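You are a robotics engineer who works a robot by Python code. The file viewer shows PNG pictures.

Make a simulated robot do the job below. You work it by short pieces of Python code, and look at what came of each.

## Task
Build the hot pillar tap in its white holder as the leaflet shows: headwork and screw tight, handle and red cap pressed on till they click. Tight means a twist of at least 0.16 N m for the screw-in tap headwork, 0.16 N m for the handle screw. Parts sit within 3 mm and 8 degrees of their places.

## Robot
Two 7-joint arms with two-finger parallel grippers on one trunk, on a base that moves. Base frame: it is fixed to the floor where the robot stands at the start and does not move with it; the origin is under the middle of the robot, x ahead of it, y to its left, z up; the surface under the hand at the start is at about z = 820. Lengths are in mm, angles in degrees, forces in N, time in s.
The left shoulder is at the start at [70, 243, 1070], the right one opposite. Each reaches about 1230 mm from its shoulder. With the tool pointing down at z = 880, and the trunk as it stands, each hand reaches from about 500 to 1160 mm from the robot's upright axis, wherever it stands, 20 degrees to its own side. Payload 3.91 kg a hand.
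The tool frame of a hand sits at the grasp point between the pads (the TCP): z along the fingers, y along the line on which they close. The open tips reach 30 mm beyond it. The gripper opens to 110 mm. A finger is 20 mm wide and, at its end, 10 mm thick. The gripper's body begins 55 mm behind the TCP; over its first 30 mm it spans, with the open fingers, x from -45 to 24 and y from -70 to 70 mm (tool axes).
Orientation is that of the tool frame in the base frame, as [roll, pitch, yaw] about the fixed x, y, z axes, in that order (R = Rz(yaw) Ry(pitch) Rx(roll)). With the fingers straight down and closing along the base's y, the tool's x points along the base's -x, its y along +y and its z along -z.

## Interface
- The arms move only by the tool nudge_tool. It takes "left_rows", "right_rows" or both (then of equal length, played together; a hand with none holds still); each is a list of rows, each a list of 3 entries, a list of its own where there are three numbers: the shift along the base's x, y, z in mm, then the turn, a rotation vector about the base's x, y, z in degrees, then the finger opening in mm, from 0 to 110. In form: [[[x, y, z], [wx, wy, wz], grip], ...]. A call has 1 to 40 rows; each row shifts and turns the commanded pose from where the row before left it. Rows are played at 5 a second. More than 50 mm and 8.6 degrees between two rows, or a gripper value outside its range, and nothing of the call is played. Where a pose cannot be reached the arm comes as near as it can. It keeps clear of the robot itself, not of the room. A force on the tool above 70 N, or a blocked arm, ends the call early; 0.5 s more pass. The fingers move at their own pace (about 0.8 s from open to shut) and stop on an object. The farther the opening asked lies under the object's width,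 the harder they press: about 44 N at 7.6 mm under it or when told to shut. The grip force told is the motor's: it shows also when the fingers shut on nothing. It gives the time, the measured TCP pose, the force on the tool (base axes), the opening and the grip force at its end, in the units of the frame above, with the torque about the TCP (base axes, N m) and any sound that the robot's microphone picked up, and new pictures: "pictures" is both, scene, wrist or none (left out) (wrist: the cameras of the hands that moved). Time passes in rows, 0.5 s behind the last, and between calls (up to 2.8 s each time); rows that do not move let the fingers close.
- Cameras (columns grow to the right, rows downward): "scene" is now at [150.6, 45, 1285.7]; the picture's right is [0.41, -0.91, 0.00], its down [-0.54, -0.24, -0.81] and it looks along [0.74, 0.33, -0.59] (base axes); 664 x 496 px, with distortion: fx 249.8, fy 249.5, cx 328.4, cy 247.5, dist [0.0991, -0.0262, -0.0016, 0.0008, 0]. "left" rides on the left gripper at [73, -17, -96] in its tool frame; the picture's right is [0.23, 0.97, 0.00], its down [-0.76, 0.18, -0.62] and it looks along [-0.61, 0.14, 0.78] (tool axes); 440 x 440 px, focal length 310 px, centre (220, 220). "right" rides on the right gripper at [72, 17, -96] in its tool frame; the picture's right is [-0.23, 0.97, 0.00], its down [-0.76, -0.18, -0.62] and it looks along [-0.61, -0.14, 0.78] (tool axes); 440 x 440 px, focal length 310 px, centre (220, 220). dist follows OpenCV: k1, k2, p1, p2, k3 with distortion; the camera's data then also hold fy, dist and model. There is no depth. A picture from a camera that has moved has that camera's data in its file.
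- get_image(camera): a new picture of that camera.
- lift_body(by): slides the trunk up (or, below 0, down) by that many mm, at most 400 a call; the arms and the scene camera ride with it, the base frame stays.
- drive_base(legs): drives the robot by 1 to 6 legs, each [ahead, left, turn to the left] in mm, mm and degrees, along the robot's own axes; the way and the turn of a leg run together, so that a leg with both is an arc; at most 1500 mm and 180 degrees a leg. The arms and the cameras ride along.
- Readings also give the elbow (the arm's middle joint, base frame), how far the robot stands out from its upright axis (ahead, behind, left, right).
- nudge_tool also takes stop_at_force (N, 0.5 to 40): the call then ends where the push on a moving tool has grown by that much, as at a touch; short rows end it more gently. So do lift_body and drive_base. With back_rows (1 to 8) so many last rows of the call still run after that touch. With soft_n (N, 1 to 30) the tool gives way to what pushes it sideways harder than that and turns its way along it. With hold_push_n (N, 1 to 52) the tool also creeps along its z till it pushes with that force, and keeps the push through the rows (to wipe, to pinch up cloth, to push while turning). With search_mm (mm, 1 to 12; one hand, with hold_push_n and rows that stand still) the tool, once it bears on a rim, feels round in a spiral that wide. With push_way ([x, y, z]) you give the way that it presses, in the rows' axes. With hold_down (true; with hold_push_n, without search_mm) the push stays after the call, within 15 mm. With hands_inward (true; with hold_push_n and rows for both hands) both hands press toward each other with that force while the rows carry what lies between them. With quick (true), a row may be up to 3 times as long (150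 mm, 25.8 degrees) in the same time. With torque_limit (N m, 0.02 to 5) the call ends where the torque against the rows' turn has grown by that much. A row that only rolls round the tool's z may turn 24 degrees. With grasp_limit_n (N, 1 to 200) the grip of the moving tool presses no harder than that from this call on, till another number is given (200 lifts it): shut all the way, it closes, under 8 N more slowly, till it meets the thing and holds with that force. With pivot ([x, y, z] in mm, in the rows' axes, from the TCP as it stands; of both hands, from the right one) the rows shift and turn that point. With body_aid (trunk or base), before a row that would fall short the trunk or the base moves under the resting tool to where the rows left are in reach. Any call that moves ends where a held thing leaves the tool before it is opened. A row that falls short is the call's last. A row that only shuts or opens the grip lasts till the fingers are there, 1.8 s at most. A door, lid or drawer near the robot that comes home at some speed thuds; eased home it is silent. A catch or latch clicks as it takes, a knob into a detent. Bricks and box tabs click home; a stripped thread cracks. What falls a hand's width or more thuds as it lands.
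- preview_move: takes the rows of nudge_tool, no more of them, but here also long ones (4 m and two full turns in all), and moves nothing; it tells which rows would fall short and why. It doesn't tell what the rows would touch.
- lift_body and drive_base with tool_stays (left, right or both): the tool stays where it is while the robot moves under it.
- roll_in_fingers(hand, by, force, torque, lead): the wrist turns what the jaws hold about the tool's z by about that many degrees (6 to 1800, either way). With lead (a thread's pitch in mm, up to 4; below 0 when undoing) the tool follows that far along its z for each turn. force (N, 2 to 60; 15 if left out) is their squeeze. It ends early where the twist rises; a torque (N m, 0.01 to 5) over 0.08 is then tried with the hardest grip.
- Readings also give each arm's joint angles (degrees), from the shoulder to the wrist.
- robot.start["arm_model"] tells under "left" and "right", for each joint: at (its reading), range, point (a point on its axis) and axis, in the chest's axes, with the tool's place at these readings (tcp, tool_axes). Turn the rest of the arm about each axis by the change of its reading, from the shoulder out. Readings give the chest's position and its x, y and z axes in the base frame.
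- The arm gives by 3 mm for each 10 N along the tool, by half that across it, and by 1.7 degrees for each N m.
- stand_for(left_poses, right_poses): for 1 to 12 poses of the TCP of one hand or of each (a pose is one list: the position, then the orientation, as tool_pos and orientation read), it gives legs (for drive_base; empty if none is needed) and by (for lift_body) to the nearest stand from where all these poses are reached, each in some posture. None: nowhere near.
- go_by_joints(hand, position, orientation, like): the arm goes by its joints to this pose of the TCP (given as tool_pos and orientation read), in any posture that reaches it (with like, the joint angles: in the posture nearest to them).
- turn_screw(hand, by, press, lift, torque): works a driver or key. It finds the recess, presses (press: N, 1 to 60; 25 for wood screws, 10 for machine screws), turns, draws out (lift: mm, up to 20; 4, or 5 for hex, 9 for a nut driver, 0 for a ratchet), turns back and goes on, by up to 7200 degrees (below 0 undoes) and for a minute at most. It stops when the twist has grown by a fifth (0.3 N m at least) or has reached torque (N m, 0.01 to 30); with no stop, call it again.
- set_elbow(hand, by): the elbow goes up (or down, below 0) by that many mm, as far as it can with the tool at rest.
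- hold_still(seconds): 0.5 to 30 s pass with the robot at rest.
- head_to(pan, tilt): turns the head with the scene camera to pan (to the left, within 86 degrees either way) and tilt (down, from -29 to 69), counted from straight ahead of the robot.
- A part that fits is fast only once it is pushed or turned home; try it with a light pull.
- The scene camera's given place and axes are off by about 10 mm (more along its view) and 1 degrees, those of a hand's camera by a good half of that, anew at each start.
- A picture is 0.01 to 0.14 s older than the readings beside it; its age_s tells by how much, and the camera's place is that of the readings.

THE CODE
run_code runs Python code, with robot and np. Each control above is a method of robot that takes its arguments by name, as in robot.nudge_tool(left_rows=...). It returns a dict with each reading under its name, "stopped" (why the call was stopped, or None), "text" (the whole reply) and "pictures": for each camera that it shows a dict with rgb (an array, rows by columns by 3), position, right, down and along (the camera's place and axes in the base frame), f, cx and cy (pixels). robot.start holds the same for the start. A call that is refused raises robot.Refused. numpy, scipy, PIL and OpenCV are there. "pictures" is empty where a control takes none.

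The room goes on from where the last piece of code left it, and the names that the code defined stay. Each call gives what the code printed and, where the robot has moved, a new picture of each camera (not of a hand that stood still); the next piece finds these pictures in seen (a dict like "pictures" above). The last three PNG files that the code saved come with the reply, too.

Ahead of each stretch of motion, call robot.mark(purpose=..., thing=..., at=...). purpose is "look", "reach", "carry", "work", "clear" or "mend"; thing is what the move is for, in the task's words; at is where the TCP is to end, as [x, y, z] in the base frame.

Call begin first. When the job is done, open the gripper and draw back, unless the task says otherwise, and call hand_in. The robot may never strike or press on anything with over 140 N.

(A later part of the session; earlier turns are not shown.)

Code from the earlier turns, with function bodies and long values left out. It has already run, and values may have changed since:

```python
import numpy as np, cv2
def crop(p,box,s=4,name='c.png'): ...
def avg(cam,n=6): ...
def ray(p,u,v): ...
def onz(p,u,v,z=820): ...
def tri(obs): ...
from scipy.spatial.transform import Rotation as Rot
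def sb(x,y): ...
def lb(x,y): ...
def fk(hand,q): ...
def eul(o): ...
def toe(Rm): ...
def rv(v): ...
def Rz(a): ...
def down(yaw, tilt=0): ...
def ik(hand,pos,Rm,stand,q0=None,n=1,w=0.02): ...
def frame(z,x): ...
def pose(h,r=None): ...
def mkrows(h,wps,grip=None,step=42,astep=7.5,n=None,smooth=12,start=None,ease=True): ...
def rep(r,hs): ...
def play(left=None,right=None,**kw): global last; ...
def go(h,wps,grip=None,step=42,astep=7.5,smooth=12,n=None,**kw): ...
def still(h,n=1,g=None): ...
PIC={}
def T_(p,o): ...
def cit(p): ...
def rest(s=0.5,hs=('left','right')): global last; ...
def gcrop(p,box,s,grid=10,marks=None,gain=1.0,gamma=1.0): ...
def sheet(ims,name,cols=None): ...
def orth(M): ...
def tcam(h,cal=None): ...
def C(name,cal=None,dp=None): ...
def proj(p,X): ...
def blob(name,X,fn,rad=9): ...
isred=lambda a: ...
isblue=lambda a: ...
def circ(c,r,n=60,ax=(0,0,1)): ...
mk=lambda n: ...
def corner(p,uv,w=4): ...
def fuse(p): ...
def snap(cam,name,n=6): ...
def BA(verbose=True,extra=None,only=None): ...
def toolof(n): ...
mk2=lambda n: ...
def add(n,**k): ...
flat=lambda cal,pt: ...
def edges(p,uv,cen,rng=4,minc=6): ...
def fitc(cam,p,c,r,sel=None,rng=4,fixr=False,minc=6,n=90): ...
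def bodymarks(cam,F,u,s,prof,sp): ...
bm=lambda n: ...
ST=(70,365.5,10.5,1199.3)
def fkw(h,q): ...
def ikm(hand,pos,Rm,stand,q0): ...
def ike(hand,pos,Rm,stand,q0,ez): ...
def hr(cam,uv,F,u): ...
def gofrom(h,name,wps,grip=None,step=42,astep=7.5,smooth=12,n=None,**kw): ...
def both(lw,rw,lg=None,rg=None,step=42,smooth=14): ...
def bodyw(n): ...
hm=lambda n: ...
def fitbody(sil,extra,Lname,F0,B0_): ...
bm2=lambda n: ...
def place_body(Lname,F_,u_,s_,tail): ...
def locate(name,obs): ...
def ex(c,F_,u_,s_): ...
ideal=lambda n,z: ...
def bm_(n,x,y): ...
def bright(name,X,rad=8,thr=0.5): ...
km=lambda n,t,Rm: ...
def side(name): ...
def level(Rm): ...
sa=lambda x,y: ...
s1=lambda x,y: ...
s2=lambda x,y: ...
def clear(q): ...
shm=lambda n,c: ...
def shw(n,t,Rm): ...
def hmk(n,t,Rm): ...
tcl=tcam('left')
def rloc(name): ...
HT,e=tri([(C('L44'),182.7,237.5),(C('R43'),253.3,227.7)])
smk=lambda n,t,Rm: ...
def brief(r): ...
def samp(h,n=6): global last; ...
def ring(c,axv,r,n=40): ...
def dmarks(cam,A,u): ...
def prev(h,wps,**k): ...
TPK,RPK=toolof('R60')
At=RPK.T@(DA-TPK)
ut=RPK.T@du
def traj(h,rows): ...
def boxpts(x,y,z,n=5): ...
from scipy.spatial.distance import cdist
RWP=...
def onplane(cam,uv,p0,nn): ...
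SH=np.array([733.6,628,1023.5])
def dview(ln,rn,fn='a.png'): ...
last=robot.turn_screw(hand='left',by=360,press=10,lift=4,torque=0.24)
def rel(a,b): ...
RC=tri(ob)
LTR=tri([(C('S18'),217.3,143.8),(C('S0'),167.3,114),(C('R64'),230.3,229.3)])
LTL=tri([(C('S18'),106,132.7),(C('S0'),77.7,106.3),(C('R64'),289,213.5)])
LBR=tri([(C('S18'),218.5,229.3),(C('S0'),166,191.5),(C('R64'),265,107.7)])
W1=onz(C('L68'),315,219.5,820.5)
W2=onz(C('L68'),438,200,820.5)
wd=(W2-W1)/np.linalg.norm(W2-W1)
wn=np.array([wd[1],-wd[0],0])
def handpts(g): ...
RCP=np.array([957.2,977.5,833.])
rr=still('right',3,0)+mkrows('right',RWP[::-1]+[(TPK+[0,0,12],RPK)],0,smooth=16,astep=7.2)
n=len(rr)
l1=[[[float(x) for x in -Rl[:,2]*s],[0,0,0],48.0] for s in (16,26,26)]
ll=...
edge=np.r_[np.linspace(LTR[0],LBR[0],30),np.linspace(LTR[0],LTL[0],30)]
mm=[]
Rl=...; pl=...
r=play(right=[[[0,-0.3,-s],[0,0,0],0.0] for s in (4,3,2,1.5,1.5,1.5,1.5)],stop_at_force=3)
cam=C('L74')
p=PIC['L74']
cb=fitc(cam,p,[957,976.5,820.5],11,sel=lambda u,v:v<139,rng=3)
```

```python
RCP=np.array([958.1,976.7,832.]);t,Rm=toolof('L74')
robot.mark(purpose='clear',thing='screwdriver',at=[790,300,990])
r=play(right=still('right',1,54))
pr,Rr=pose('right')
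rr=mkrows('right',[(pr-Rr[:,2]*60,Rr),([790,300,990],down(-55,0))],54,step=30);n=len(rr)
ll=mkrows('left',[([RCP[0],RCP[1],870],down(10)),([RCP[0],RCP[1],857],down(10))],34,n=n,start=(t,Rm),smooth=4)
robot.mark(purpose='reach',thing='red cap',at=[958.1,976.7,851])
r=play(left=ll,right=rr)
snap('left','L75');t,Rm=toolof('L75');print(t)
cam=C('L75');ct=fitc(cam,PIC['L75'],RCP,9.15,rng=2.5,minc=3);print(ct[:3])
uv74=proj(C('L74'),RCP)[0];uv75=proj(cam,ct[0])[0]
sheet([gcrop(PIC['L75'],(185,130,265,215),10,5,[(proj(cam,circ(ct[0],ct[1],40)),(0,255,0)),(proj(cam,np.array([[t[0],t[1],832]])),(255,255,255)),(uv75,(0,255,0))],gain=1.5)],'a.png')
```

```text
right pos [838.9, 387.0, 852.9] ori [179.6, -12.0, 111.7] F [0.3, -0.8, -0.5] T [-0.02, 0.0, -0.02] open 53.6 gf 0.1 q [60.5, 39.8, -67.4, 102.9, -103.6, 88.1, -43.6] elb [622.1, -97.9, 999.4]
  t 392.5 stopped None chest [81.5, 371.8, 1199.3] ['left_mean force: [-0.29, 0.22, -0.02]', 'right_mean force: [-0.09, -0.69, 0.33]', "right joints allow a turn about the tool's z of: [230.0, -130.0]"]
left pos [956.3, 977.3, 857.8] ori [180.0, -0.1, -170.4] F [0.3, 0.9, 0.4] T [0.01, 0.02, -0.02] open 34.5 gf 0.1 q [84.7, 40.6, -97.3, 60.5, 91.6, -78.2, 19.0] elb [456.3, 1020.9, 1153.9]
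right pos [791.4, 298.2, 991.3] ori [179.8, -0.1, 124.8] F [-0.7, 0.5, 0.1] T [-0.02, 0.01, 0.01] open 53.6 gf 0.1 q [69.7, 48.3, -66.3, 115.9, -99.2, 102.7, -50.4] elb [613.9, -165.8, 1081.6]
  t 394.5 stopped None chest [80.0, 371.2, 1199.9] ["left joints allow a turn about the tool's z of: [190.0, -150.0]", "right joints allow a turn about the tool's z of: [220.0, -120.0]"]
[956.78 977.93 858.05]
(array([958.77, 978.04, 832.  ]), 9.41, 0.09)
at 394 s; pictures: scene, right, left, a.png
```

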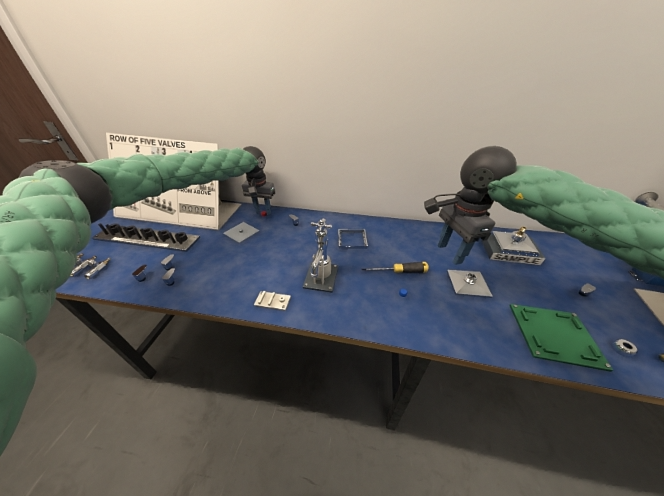

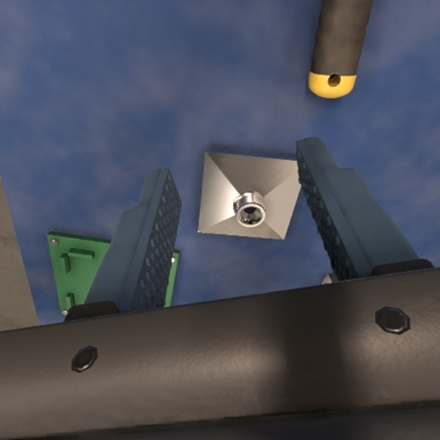

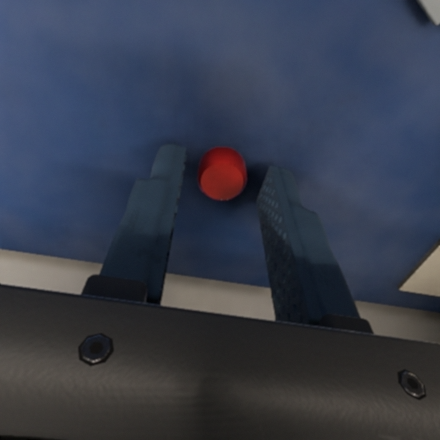

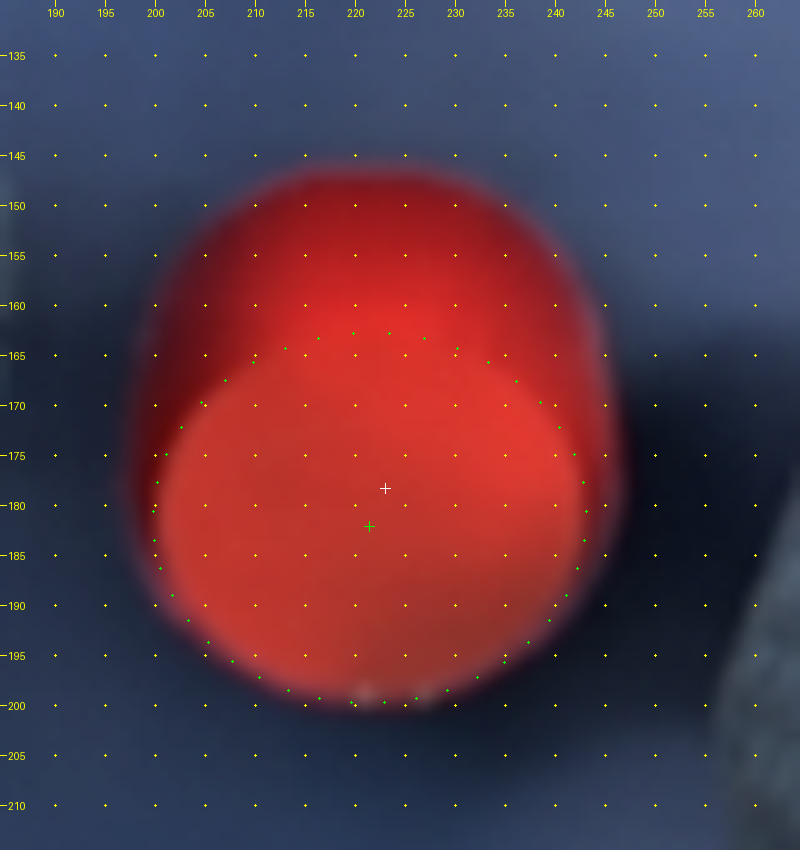

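```python
r=play(left=[[[0.4,-0.2,-2.5],[0,0,0],31.0]]+[[[0.1,0,-1.2],[0,0,0],31.0] for i in range(7)],stop_at_force=2)
snap('left','L76');t,Rm=toolof('L76');print(t)
cam=C('L76');zb=t[2]-28.15
cb=fitc(cam,PIC['L76'],list(onz(C('L75'),221.4,182,zb+11.5)[:2])+[zb],10.6,sel=lambda u,v:v<proj(cam,[t[0],t[1],zb])[0][1]-5,rng=4);print(cb[:3],Rm.T@(cb[0]-t))
sheet([gcrop(PIC['L76'],(185,130,265,220),10,5,[(proj(cam,circ(cb[0],cb[1],40)),(0,255,0)),(proj(cam,circ(cb[0]+[0,0,11.5],9.1,40)),(0,255,255))],gain=1.5)],'a.png')
```

```text
left pos [957.4, 977.0, 850.1] ori [-180.0, -0.1, -169.7] F [0.6, -0.2, 0.4] T [0.02, -0.02, 0.01] open 31.2 gf 0.0 q [84.1, 40.4, -97.1, 60.0, 91.4, -77.9, 19.3] elb [456.2, 1017.5, 1150.6]
  t 396.4 stopped stopped in row 7 (left hand): the force on the tool changed by as much as was asked; the commanded pose now lies on the row's line, as far along as the tool got chest [80.3, 371.2, 1199.9] ["left joints allow a turn about the tool's z of: [190.0, -150.0]", "stopped in row 7 (left hand): the force on the tool changed by as much as was asked; the commanded pose now lies on the row's line, as far along as the tool got"]
[957.19 977.25 850.04]
(array([956.69, 977.26, 821.89]), 10.53, 0.08) [ 0.44  0.08 28.15]
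at 396 s; pictures: scene, left, a.png
```

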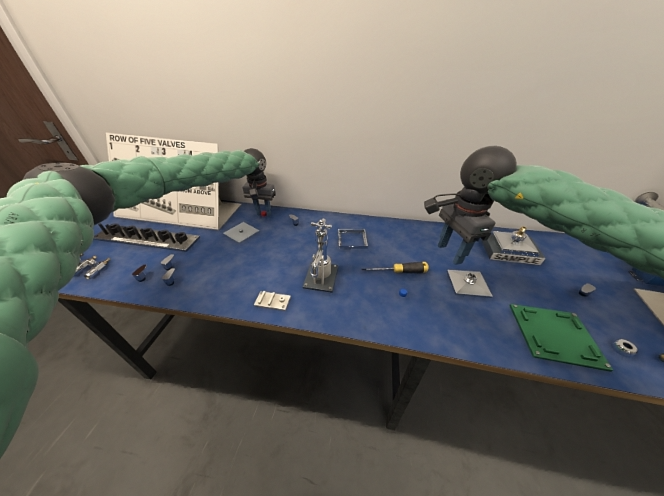

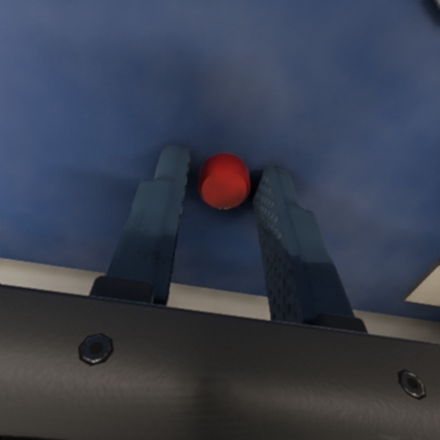

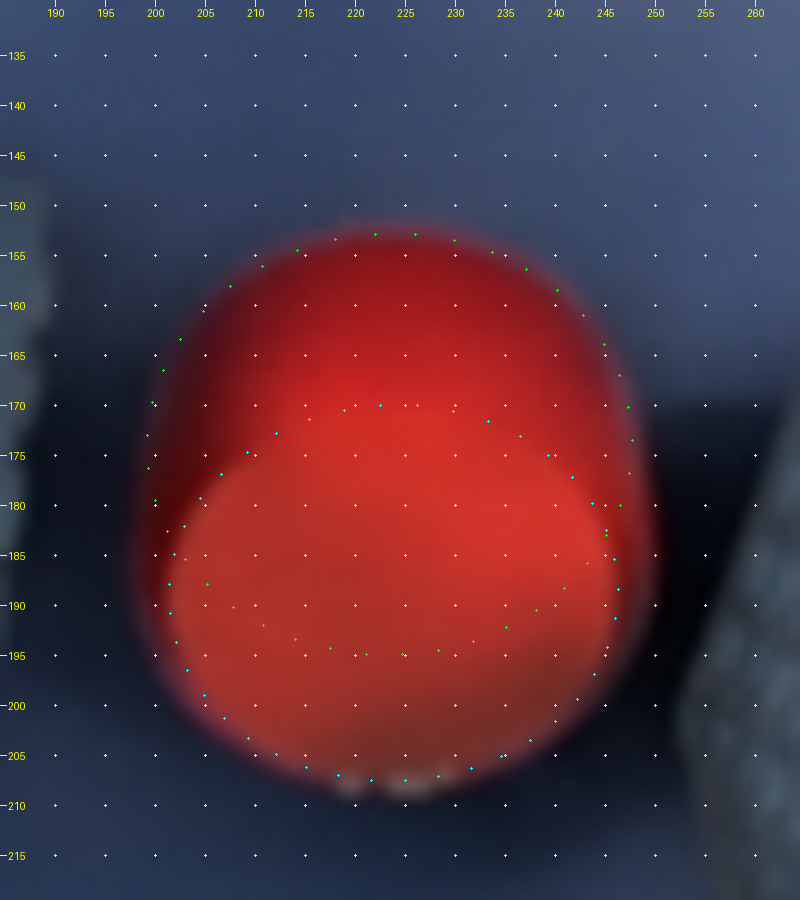

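```python
T76=t.copy();CAPB=cb[0].copy()
r=play(left=[[[-0.2,0,1.2],[0,0,0],28.0]]+still('left',3,0),grasp_limit_n=36)
snap('left','L77');t,Rm=toolof('L77');print(t)
assert 16<r['left_opening']<24
robot.mark(purpose='carry',thing='red cap',at=[733.6,628.3,1044])
r=go('left',[([950,970,900],down(10)),([850,810,1060],down(-10)),([745,642,1092],down(-33)),([733.6,628.5,1080],down(-35))],0,step=40,smooth=20)
r=play(left=[[[0,0,-2.5],[0,0,0],0.0]]*2,stop_at_force=4)
snap('left','L78');snap('scene','S20');t,Rm=toolof('L78');print(t,toe(Rm))
cm=[(proj(tcl,circ(np.array([0.4,0,29.3]),10.55,40)),(0,255,0)),(proj(tcl,circ(np.array([0.4,0,17.8]),9.1,40)),(0,255,255))]
sheet([gcrop(PIC['L77'],(185,105,265,220),8,5,cm,gain=1.5),gcrop(PIC['L78'],(185,105,265,220),8,5,cm+[(proj(C('L78'),circ(HT,7.4,40)),(255,0,255))],gain=1.0)],'a.png')
```

```text
left pos [957.5, 979.3, 852.2] ori [-179.9, -0.3, -169.9] F [0.6, -0.4, -0.3] T [-0.02, 0.01, -0.01] open 19.8 gf 34.4 q [84.2, 40.4, -96.9, 59.8, 91.5, -78.2, 19.1] elb [459.1, 1016.3, 1151.5]
  t 398.1 stopped None chest [80.3, 371.2, 1199.9] ['left_mean force: [0.1, 0.33, -0.02]', 'right_mean force: [0.26, -0.21, 0.17]', "left joints allow a turn about the tool's z of: [190.0, -150.0]"]
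[957.59 979.07 851.91]
left pos [735.3, 627.1, 1079.6] ori [179.5, 0.4, 144.9] F [1.1, -0.3, -0.2] T [0.01, 0.0, -0.02] open 19.8 gf 34.2 q [98.4, 43.4, -91.6, 113.3, 96.2, -91.1, 24.1] elb [434.5, 1035.0, 1261.1]
  t 402.1 stopped None chest [79.6, 368.9, 1199.7] ["left joints allow a turn about the tool's z of: [190.0, -150.0]"]
left pos [734.4, 626.1, 1074.7] ori [179.5, 0.4, 144.9] F [-0.5, 0.0, -0.8] T [-0.01, -0.03, 0.02] open 19.8 gf 34.3 q [98.0, 43.4, -91.8, 113.6, 95.7, -90.8, 24.3] elb [433.4, 1033.6, 1257.3]
  t 402.8 stopped None chest [79.7, 368.9, 1199.7] ["left joints allow a turn about the tool's z of: [190.0, -150.0]"]
[ 734.84  626.9  1075.09] [179.5    0.34 144.86]
at 403 s; pictures: scene, left, a.png
```

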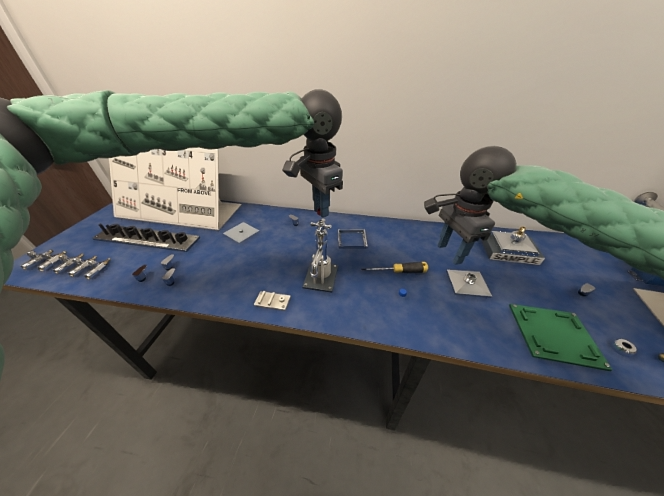

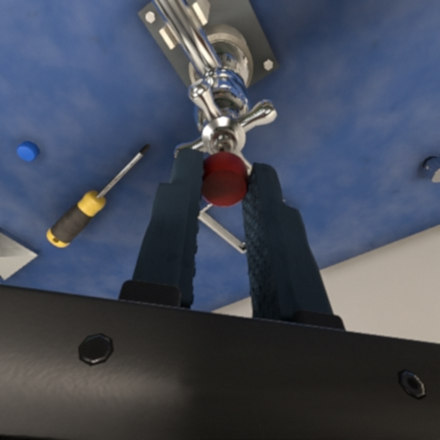

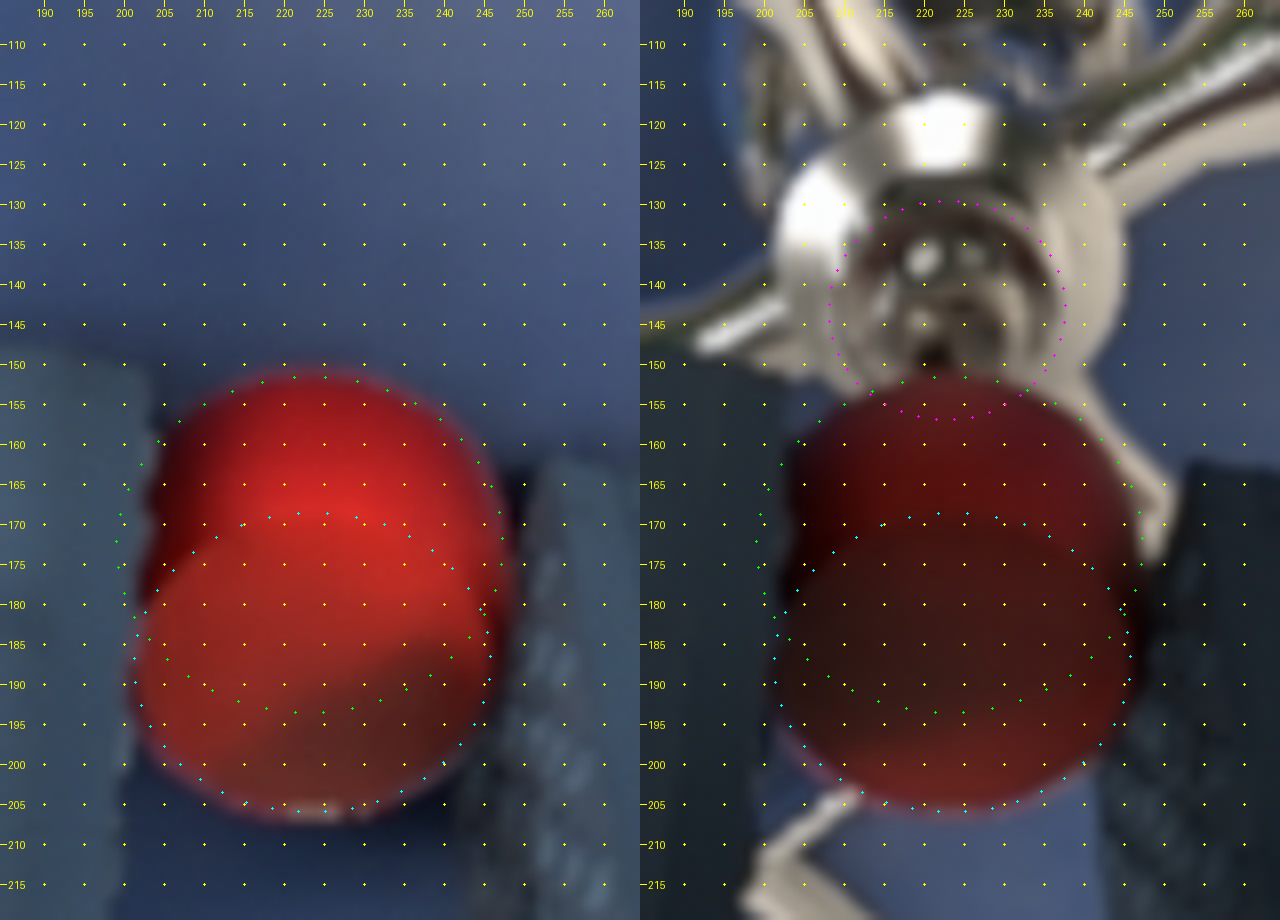

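```python
CB=np.array([0.3,0,29.5]);t,Rm=toolof('L78');cp=t+Rm@CB;print(cp)
RT=down(-35.1);tg=HT+[0.05,0.05,2.5]-RT@CB;d=tg-t;w=np.degrees(Rot.from_matrix(RT@Rm.T).as_rotvec());print(d,w)
r=play(left=[[[float(d[0]*a),float(d[1]*a),float(d[2]*b)],[float(x) for x in w*a],0.0] for a,b in ((.4,.2),(.35,.22),(.25,.22),(0,.2),(0,.16))],stop_at_force=4)
snap('left','L79');snap('scene','S21');t,Rm=toolof('L79');print(t,toe(Rm),t+Rm@CB)
def hubm(n): return [(proj(C(n),circ(HT+[0,0,-5],8.2,40)),(255,0,255)),(proj(C(n),circ(HT+[0,0,-7.5],11.4,40)),(255,0,0))]
def axm(n):
    t,Rm=toolof(n);c=t+Rm@CB;return [(proj(C(n),circ(np.array([c[0],c[1],HT[2]-7.5]),11.4,40)),(0,255,0))]
sheet([gcrop(PIC['L78'],(180,90,270,190),8,5,hubm('L78')),gcrop(PIC['L79'],(180,110,270,210),8,5,hubm('L79')+axm('L79'))],'a.png')
```

```text
[ 734.89  627.18 1045.59]
[ -0.82   1.04 -23.78] [-0.21  0.56  0.04]
left pos [733.7, 627.6, 1049.5] ori [179.9, -0.1, 145.0] F [0.2, -0.5, -0.2] T [0.02, 0.02, -0.04] open 19.8 gf 34.2 q [96.3, 43.7, -92.4, 113.8, 94.4, -89.8, 24.3] elb [436.5, 1034.4, 1246.3]
  t 404.3 stopped None chest [79.6, 368.9, 1199.7] ["left joints allow a turn about the tool's z of: [190.0, -150.0]"]
[ 733.52  627.87 1049.88] [179.92  -0.05 144.89] [ 733.28  628.09 1020.38]
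at 404 s; pictures: scene, left, a.png
```

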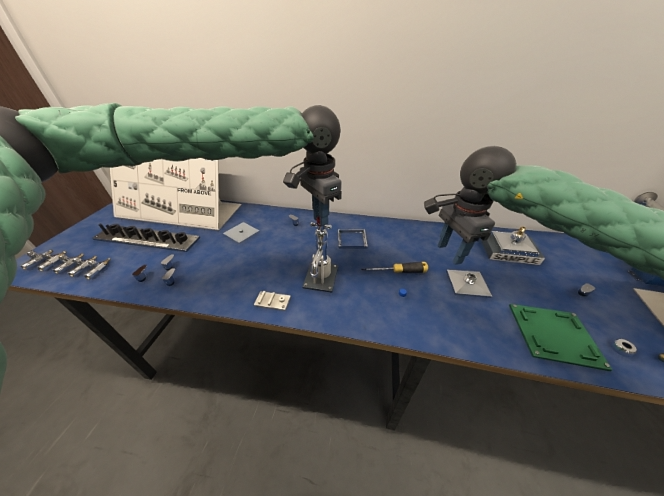

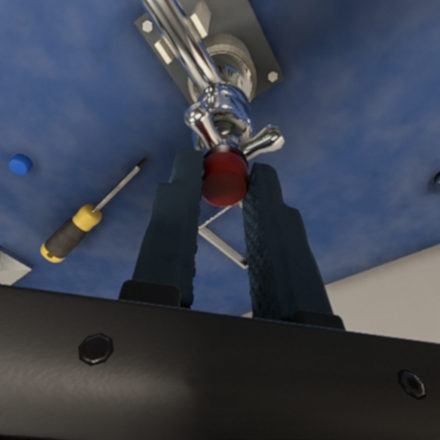

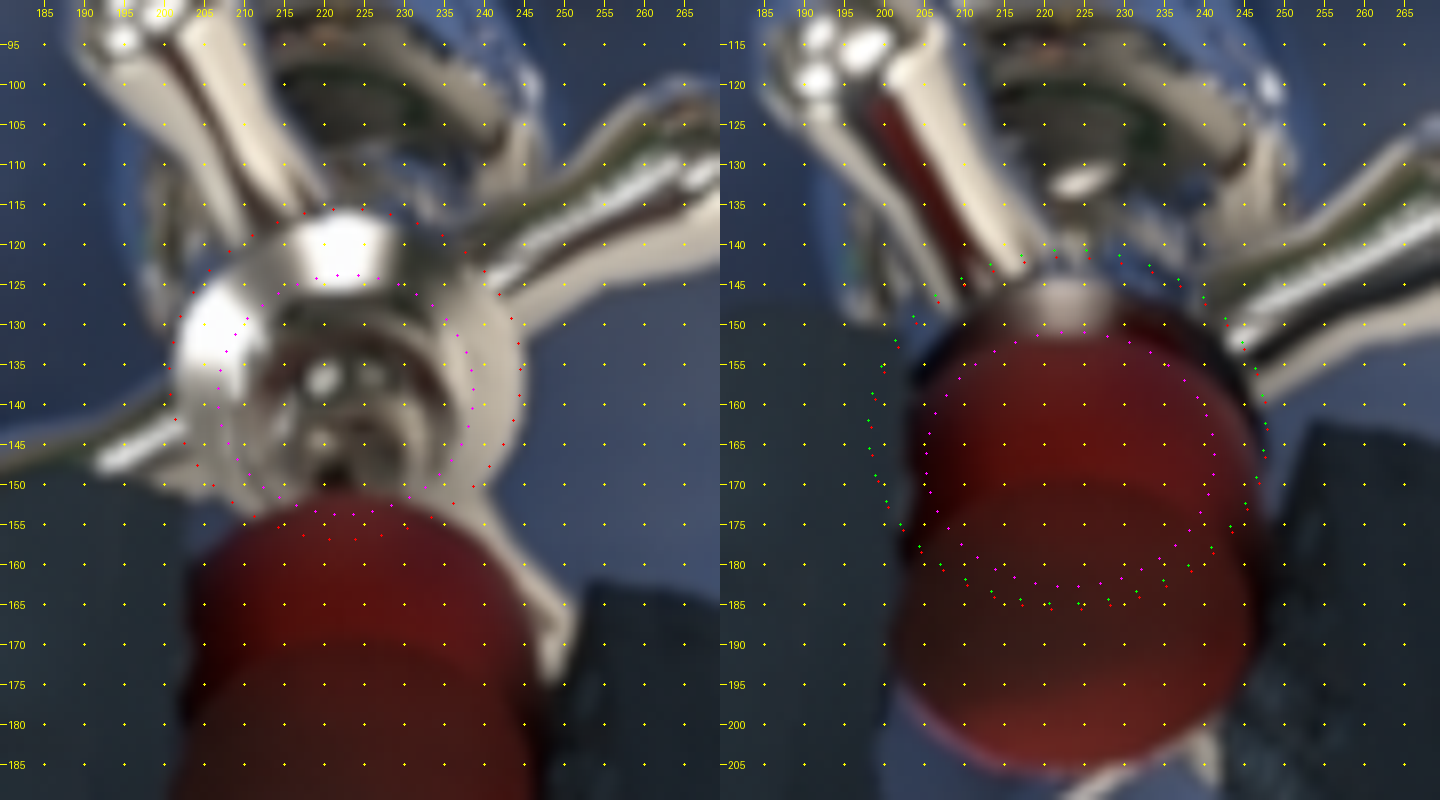

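```python
t,Rm=toolof('L79');d=-Rm[:,0]*0.9+Rm[:,1]*0.3
r=play(left=[[[float(d[0]),float(d[1]),0],[0,0,0],0.0]]+[[[0,0,-1.0],[0,0,0],0.0] for i in range(9)],stop_at_force=5)
snap('left','L80');t,Rm=toolof('L80');print(t,toe(Rm),t+Rm@CB)
sheet([gcrop(PIC['L80'],(180,110,270,210),8,5,hubm('L80')+cm)],'a.png')
```

```text
left pos [733.5, 627.2, 1045.3] ori [-180.0, 0.0, 145.0] F [0.1, -1.3, 0.3] T [-0.02, 0.0, -0.02] open 19.8 gf 34.0 q [96.2, 43.6, -92.8, 113.7, 94.1, -89.3, 24.2] elb [431.3, 1036.6, 1243.4]
  t 406.9 stopped stopped in row 10 (left hand): the force on the tool changed by as much as was asked; the commanded pose now lies on the row's line, as far along as the tool got chest [79.4, 368.8, 1200.0] ["left joints allow a turn about the tool's z of: [190.0, -150.0]", "stopped in row 10 (left hand): the force on the tool changed by as much as was asked; the commanded pose now lies on the row's line, as far along as the tool got"]
[ 733.26  627.33 1045.22] [179.98  -0.05 144.91] [ 733.    627.53 1015.72]
at 407 s; pictures: scene, left, a.png
```

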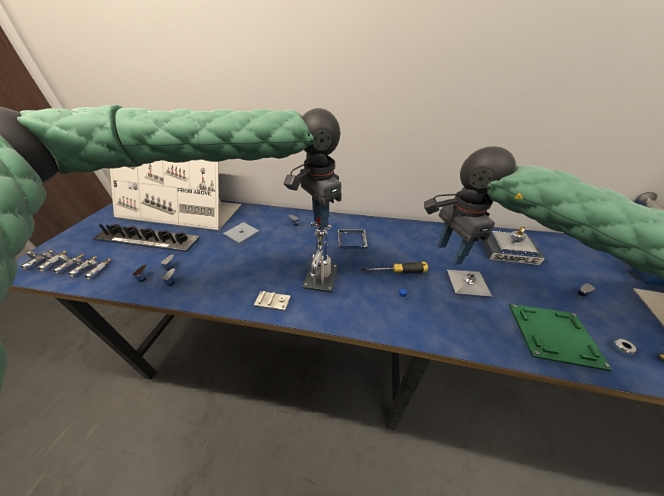

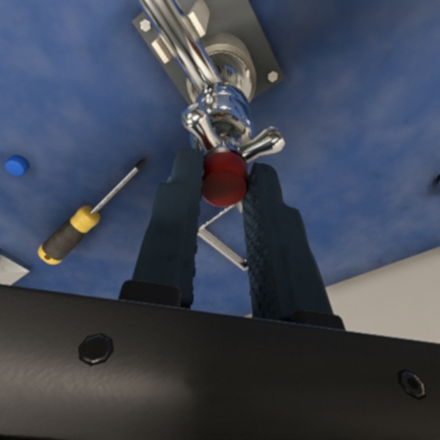

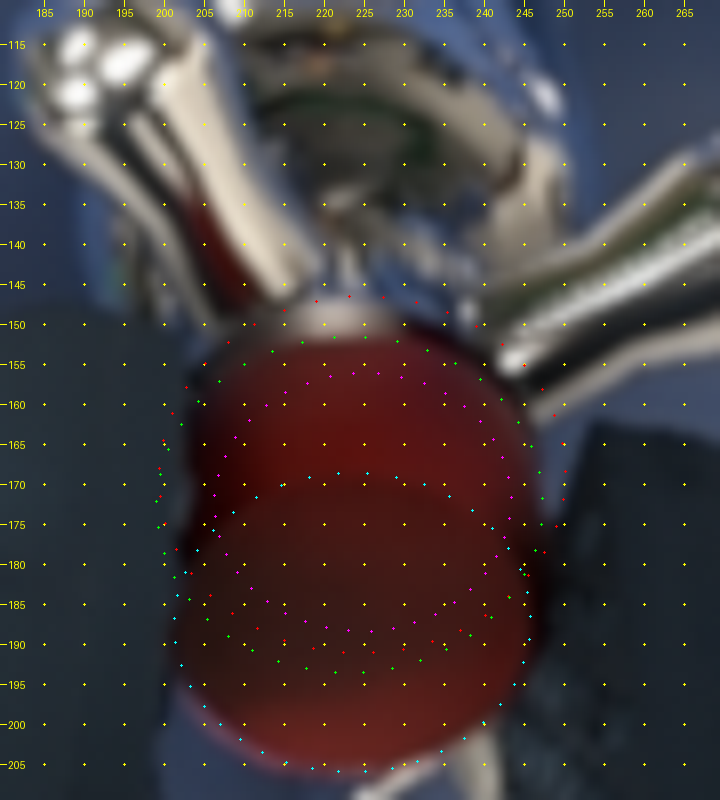

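```python
robot.mark(purpose='work',thing='red cap',at=[733.3,627.4,1043.5])
r=play(left=still('left',8,0),hold_push_n=25)
brief(r)
snap('left','L81');t,Rm=toolof('L81');print(t,toe(Rm),t+Rm@CB)
sheet([gcrop(PIC['L80'],(180,110,270,215),8,5,cm),gcrop(PIC['L81'],(180,110,270,215),8,5,cm)],'a.png')
```

```text
left pos [734.0, 628.0, 1042.3] ori [-179.7, 0.1, 144.9] F [-1.7, 0.6, 23.6] T [0.05, 0.06, 0.04] open 19.8 gf 34.6 q [95.7, 43.6, -92.7, 113.3, 94.0, -89.2, 24.0] elb [435.6, 1033.9, 1236.5]
  t 408.6 stopped None chest [76.9, 368.3, 1200.0] ['left_mean force: [-0.94, -0.1, 19.55]', 'right_mean force: [0.03, 0.11, -0.04]', "left joints allow a turn about the tool's z of: [190.0, -150.0]", 'heard: snap']
clock: 408.6
left_tool_pos: [734.0, 628.0, 1042.3]
left_orientation: [-179.7, 0.1, 144.9]
left_wrist_force: [-1.7, 0.6, 23.6]
left_mean force: [-0.94, -0.1, 19.55]
left_wrist_torque: [0.05, 0.06, 0.04]
left_opening: 19.8
left_grip_force: 34.6
left_joint angles: [95.7, 43.6, -92.7, 113.3, 94.0, -89.2, 24.0]
left_elbow: [435.6, 1033.9, 1236.5]
left joints allow a turn about the tool's z of: [190.0, -150.0]
heard: snap
[ 734.31  628.19 1042.16] [-179.75    0.07  144.91] [ 734.02  628.23 1012.66]
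at 409 s; pictures: scene, a.png
```

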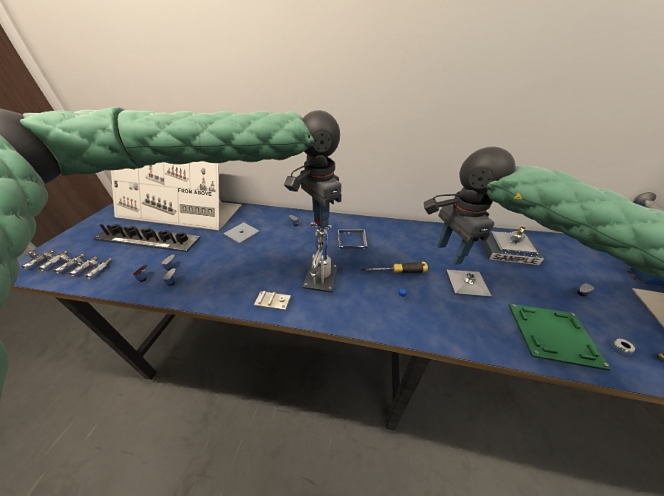

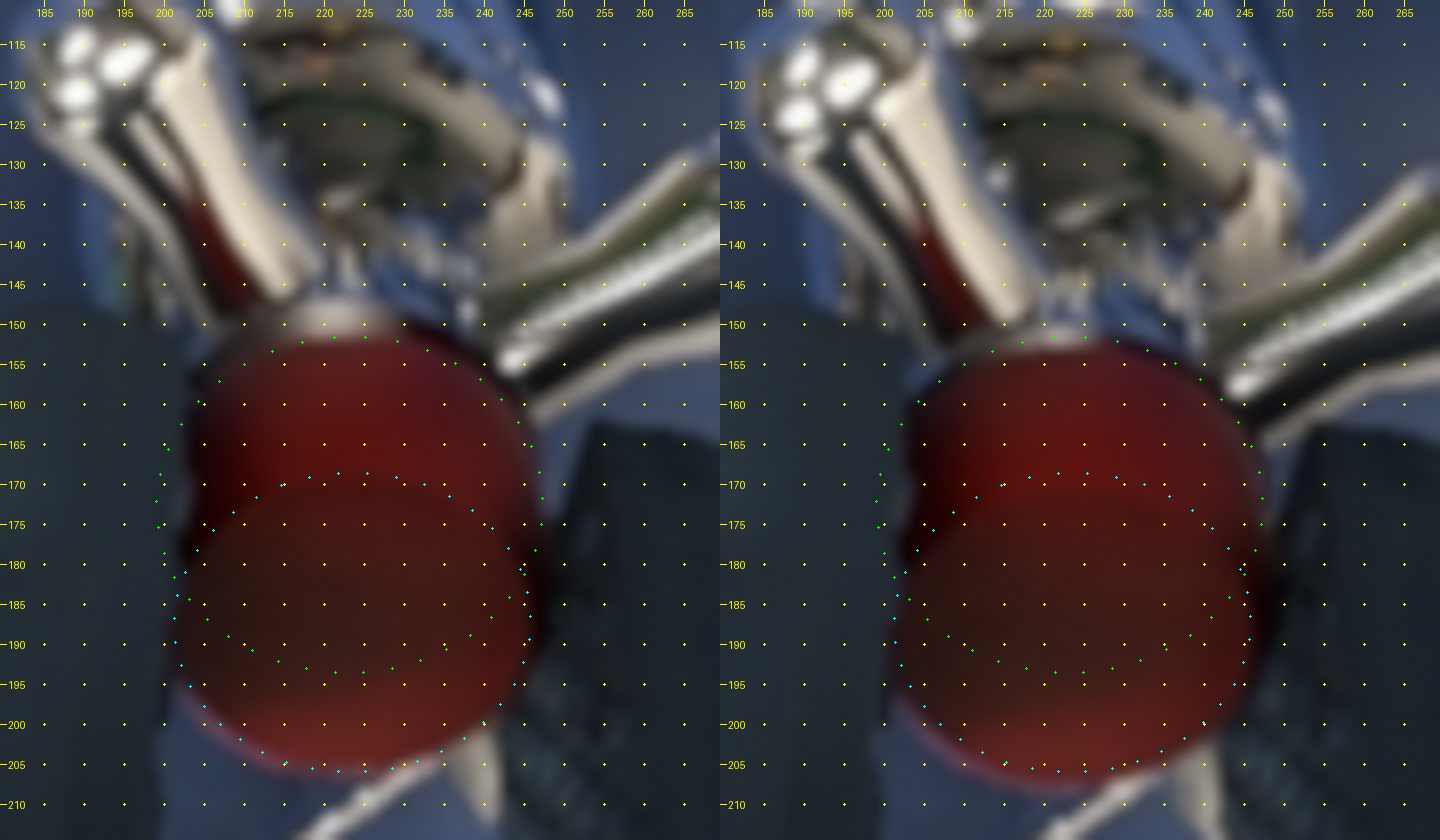

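```python
r=play(left=[[[0,0,0.7],[0,0,0],0.0]]*2+still('left',2,0))
for k in range(3):
    fz=r['left_mean force'][2]
    if fz<-2.2: break
    dz=min(4.0,max(0.7,(fz+3.0)*0.33))
    r=play(left=[[[0,0,dz/2],[0,0,0],0.0]]*2+still('left',2,0))
snap('left','L82');t,Rm=toolof('L82');print(t)
sheet([gcrop(PIC['L81'],(180,110,270,215),8,5,cm),gcrop(PIC['L82'],(180,110,270,215),8,5,cm)],'a.png')
```

```text
left pos [734.0, 628.0, 1042.3] ori [-179.8, 0.0, 145.0] F [-1.7, 0.0, 22.3] T [0.05, 0.09, 0.01] open 19.8 gf 34.4 q [95.6, 43.6, -92.6, 113.4, 93.9, -89.3, 24.0] elb [435.6, 1033.9, 1236.5]
  t 409.5 stopped None chest [77.2, 368.3, 1200.0] ['left_mean force: [-1.83, 0.41, 21.38]', 'right_mean force: [0.02, 0.67, 0.0]', "left joints allow a turn about the tool's z of: [190.0, -150.0]"]
left pos [733.7, 627.7, 1042.3] ori [-179.8, 0.0, 145.0] F [-0.6, 1.0, 14.9] T [0.03, 0.02, -0.01] open 19.8 gf 33.7 q [95.6, 43.6, -92.6, 113.6, 93.8, -89.3, 24.2] elb [434.1, 1036.2, 1242.8]
  t 410.4 stopped None chest [78.6, 369.4, 1200.3] ['left_mean force: [-0.79, 0.66, 14.88]', 'right_mean force: [0.22, 0.06, -0.07]', "left joints allow a turn about the tool's z of: [190.0, -150.0]"]
left pos [734.1, 627.6, 1042.4] ori [-179.8, -0.2, 144.9] F [-0.6, 0.9, 3.1] T [0.04, 0.07, -0.04] open 19.8 gf 34.5 q [95.6, 43.5, -92.5, 113.5, 94.0, -89.5, 24.2] elb [439.1, 1034.6, 1240.5]
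  t 411.4 stopped None chest [78.0, 369.1, 1201.3] ['left_mean force: [-0.69, 0.39, 4.97]', 'right_mean force: [0.14, 0.07, -0.01]', "left joints allow a turn about the tool's z of: [190.0, -150.0]"]
left pos [732.9, 626.6, 1044.9] ori [-179.8, -0.2, 144.9] F [-0.4, 0.0, 0.4] T [0.03, -0.02, 0.04] open 19.8 gf 33.8 q [95.7, 43.5, -92.4, 113.7, 94.1, -89.6, 24.3] elb [434.2, 1038.0, 1240.4]
  t 412.3 stopped None chest [78.5, 369.2, 1201.3] ['left_mean force: [-0.15, 0.52, 1.28]', 'right_mean force: [0.18, -0.07, 0.19]', "left joints allow a turn about the tool's z of: [190.0, -150.0]", 'heard: pop']
[ 732.98  627.37 1044.68]
at 412 s; pictures: scene, a.png
```

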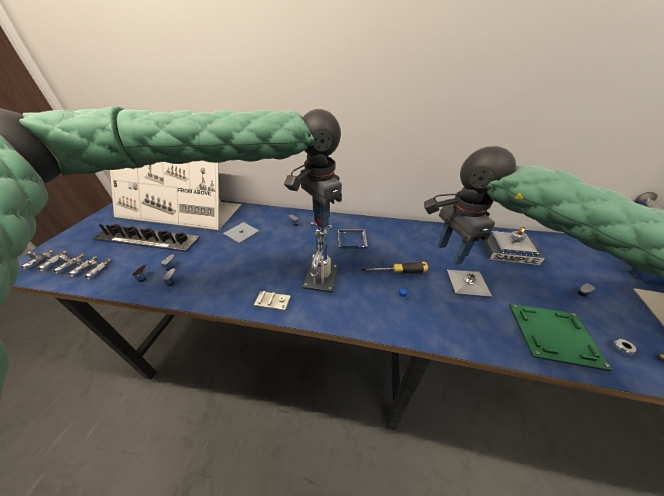

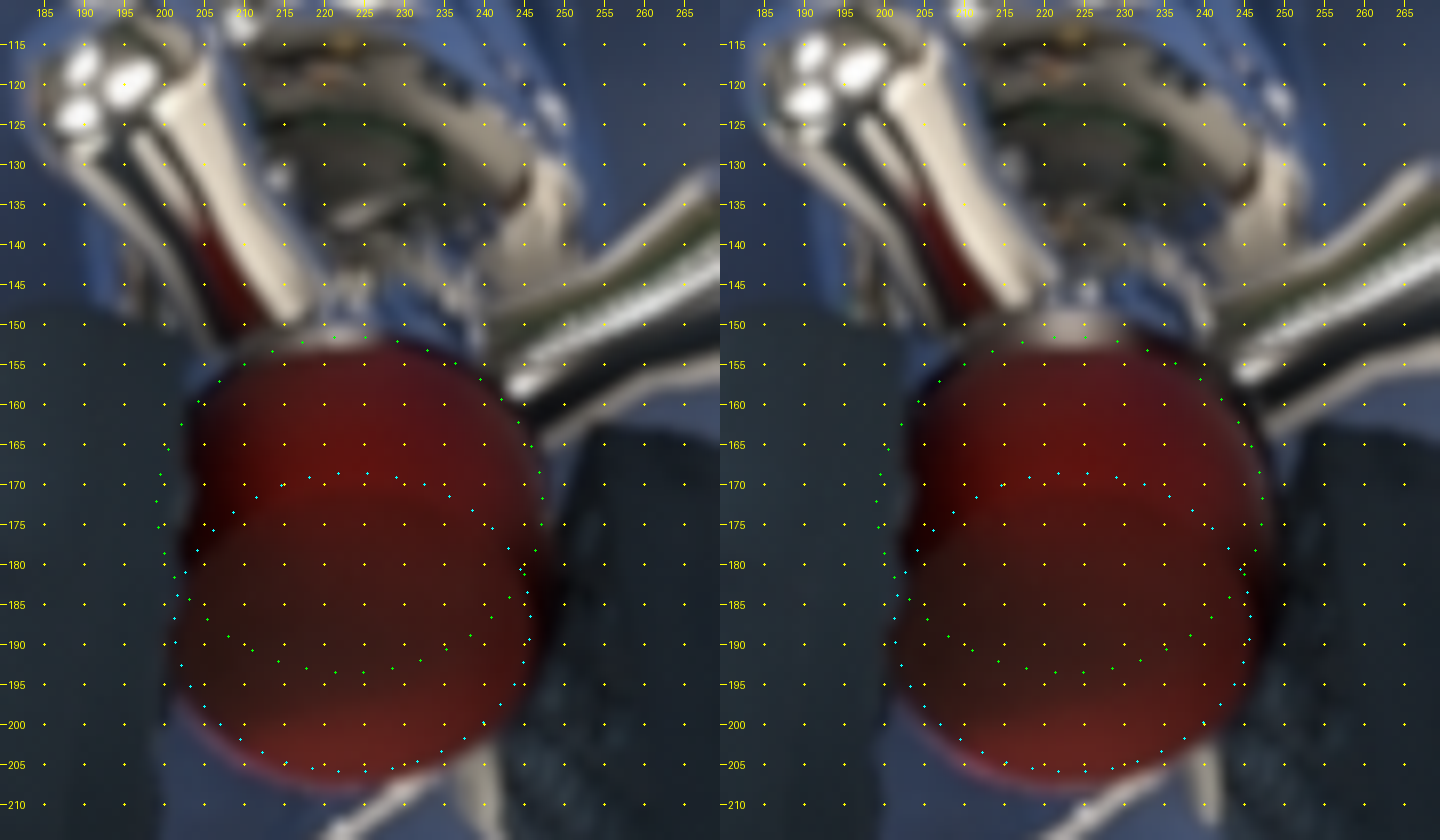

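```python
robot.mark(purpose='mend',thing='red cap',at=[733.5,627.6,1045])
r=play(left=[[[0,0,0],[0,0,0],26.0],[[0,0,2.8],[0,0,0],26.0],[[0,0,0],[0,0,0],26.0]]+still('left',2,0),grasp_limit_n=200)
snap('left','L83');print(toolof('L83')[0])
r=play(left=[[[0,0,s],[0,0,0],0.0] for s in (2,3,3,3)],stop_at_force=6)
snap('left','L84');t,Rm=toolof('L84');print(t)
sheet([gcrop(PIC['L83'],(180,110,270,215),8,5,cm),gcrop(PIC['L84'],(180,110,270,215),8,5,cm+hubm('L84')+axm('L84'))],'a.png')
```

```text
left pos [733.5, 627.7, 1047.0] ori [-179.8, -0.2, 145.0] F [-0.4, -0.6, 0.9] T [-0.02, -0.03, 0.03] open 19.6 gf 44.0 q [95.8, 43.6, -92.2, 113.6, 94.3, -89.8, 24.3] elb [436.4, 1034.5, 1240.6]
  t 414.0 stopped None chest [79.2, 369.9, 1200.7] ['left_mean force: [-0.1, -0.56, 0.42]', 'right_mean force: [-0.08, -0.04, 0.01]', "left joints allow a turn about the tool's z of: [190.0, -150.0]", 'heard: snap']
[ 734.01  627.55 1046.26]
left pos [734.3, 628.4, 1058.1] ori [-179.6, -0.2, 144.9] F [0.8, -0.1, -0.1] T [-0.01, 0.0, 0.02] open 19.6 gf 44.3 q [96.3, 43.7, -91.7, 113.5, 95.1, -90.5, 24.1] elb [437.6, 1036.9, 1247.4]
  t 415.2 stopped None chest [79.2, 370.0, 1200.7] ["left joints allow a turn about the tool's z of: [190.0, -150.0]", 'heard: pop']
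[ 734.38  628.68 1057.95]
at 415 s; pictures: scene, left, a.png
```

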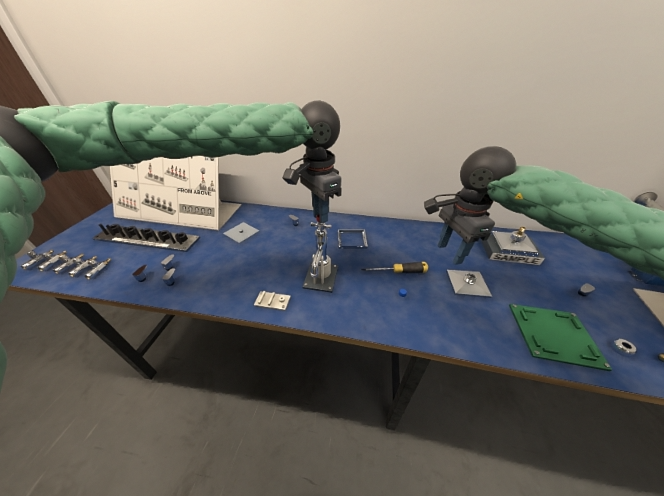

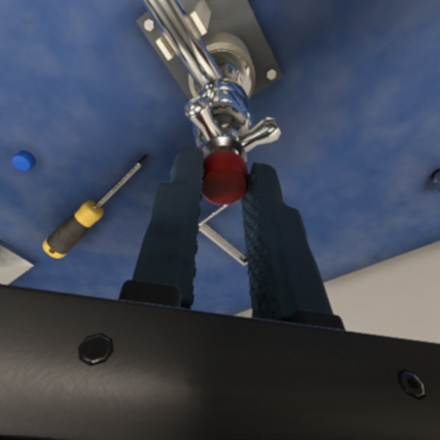

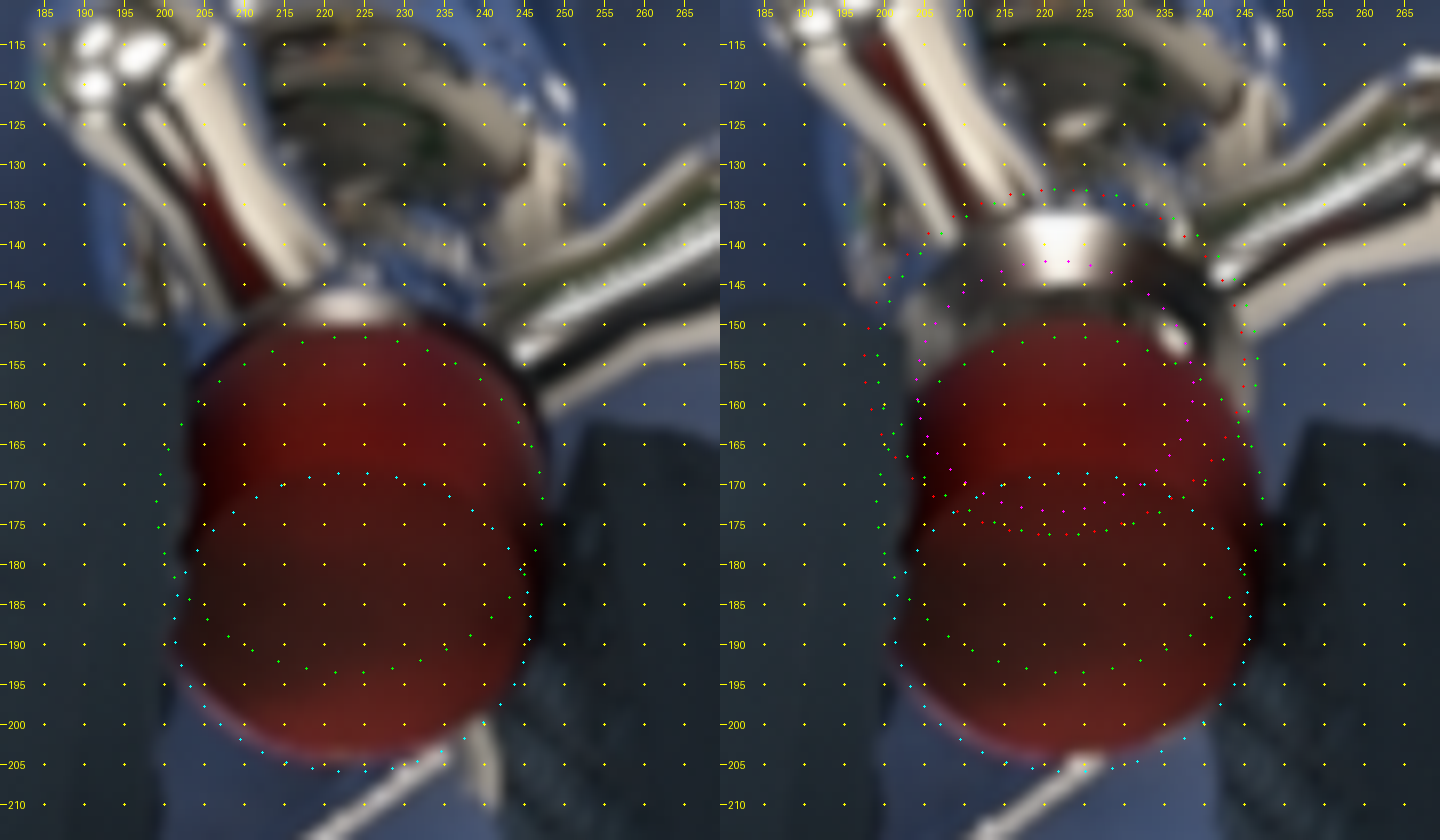

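```python
t,Rm=toolof('L84');d=-Rm[:,0]*0.6-Rm[:,1]*0.3
robot.mark(purpose='work',thing='red cap',at=[733.8,627.7,1045])
r=play(left=[[[float(d[0]),float(d[1]),-2.5],[0,0,0],0.0],[[0,0,-2.5],[0,0,0],0.0]]+[[[0,0,-1.3],[0,0,0],0.0] for i in range(5)],stop_at_force=6)
snap('left','L85');print(toolof('L85')[0])
if toolof('L85')[0][2]<1049:
    r=play(left=still('left',9,0),hold_push_n=28)
snap('left','L86');print(toolof('L86')[0])
sheet([gcrop(PIC['L85'],(180,110,270,215),8,5,cm),gcrop(PIC['L86'],(180,110,270,215),8,5,cm)],'a.png')
```

```text
left pos [734.0, 627.3, 1048.1] ori [-179.7, -0.2, 144.9] F [0.1, 0.5, -1.1] T [-0.03, 0.01, -0.01] open 19.6 gf 43.7 q [95.6, 43.6, -91.9, 113.6, 94.3, -90.0, 24.2] elb [435.2, 1035.2, 1239.5]
  t 416.9 stopped None chest [79.2, 370.0, 1200.7] ["left joints allow a turn about the tool's z of: [190.0, -150.0]"]
[ 734.19  627.64 1047.91]
left pos [734.6, 626.8, 1045.5] ori [-180.0, -0.1, 145.0] F [-1.8, 1.0, 26.7] T [0.07, 0.04, 0.03] open 19.6 gf 44.3 q [95.2, 43.5, -91.9, 113.2, 93.8, -90.0, 24.0] elb [434.9, 1034.3, 1235.7]
  t 418.9 stopped None chest [77.6, 368.2, 1200.4] ['left_mean force: [-0.69, 1.53, 23.28]', 'right_mean force: [0.02, 0.0, -0.01]', "left joints allow a turn about the tool's z of: [190.0, -150.0]", 'heard: snap']
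[ 734.09  627.53 1044.77]
at 419 s; pictures: scene, left, a.png
```

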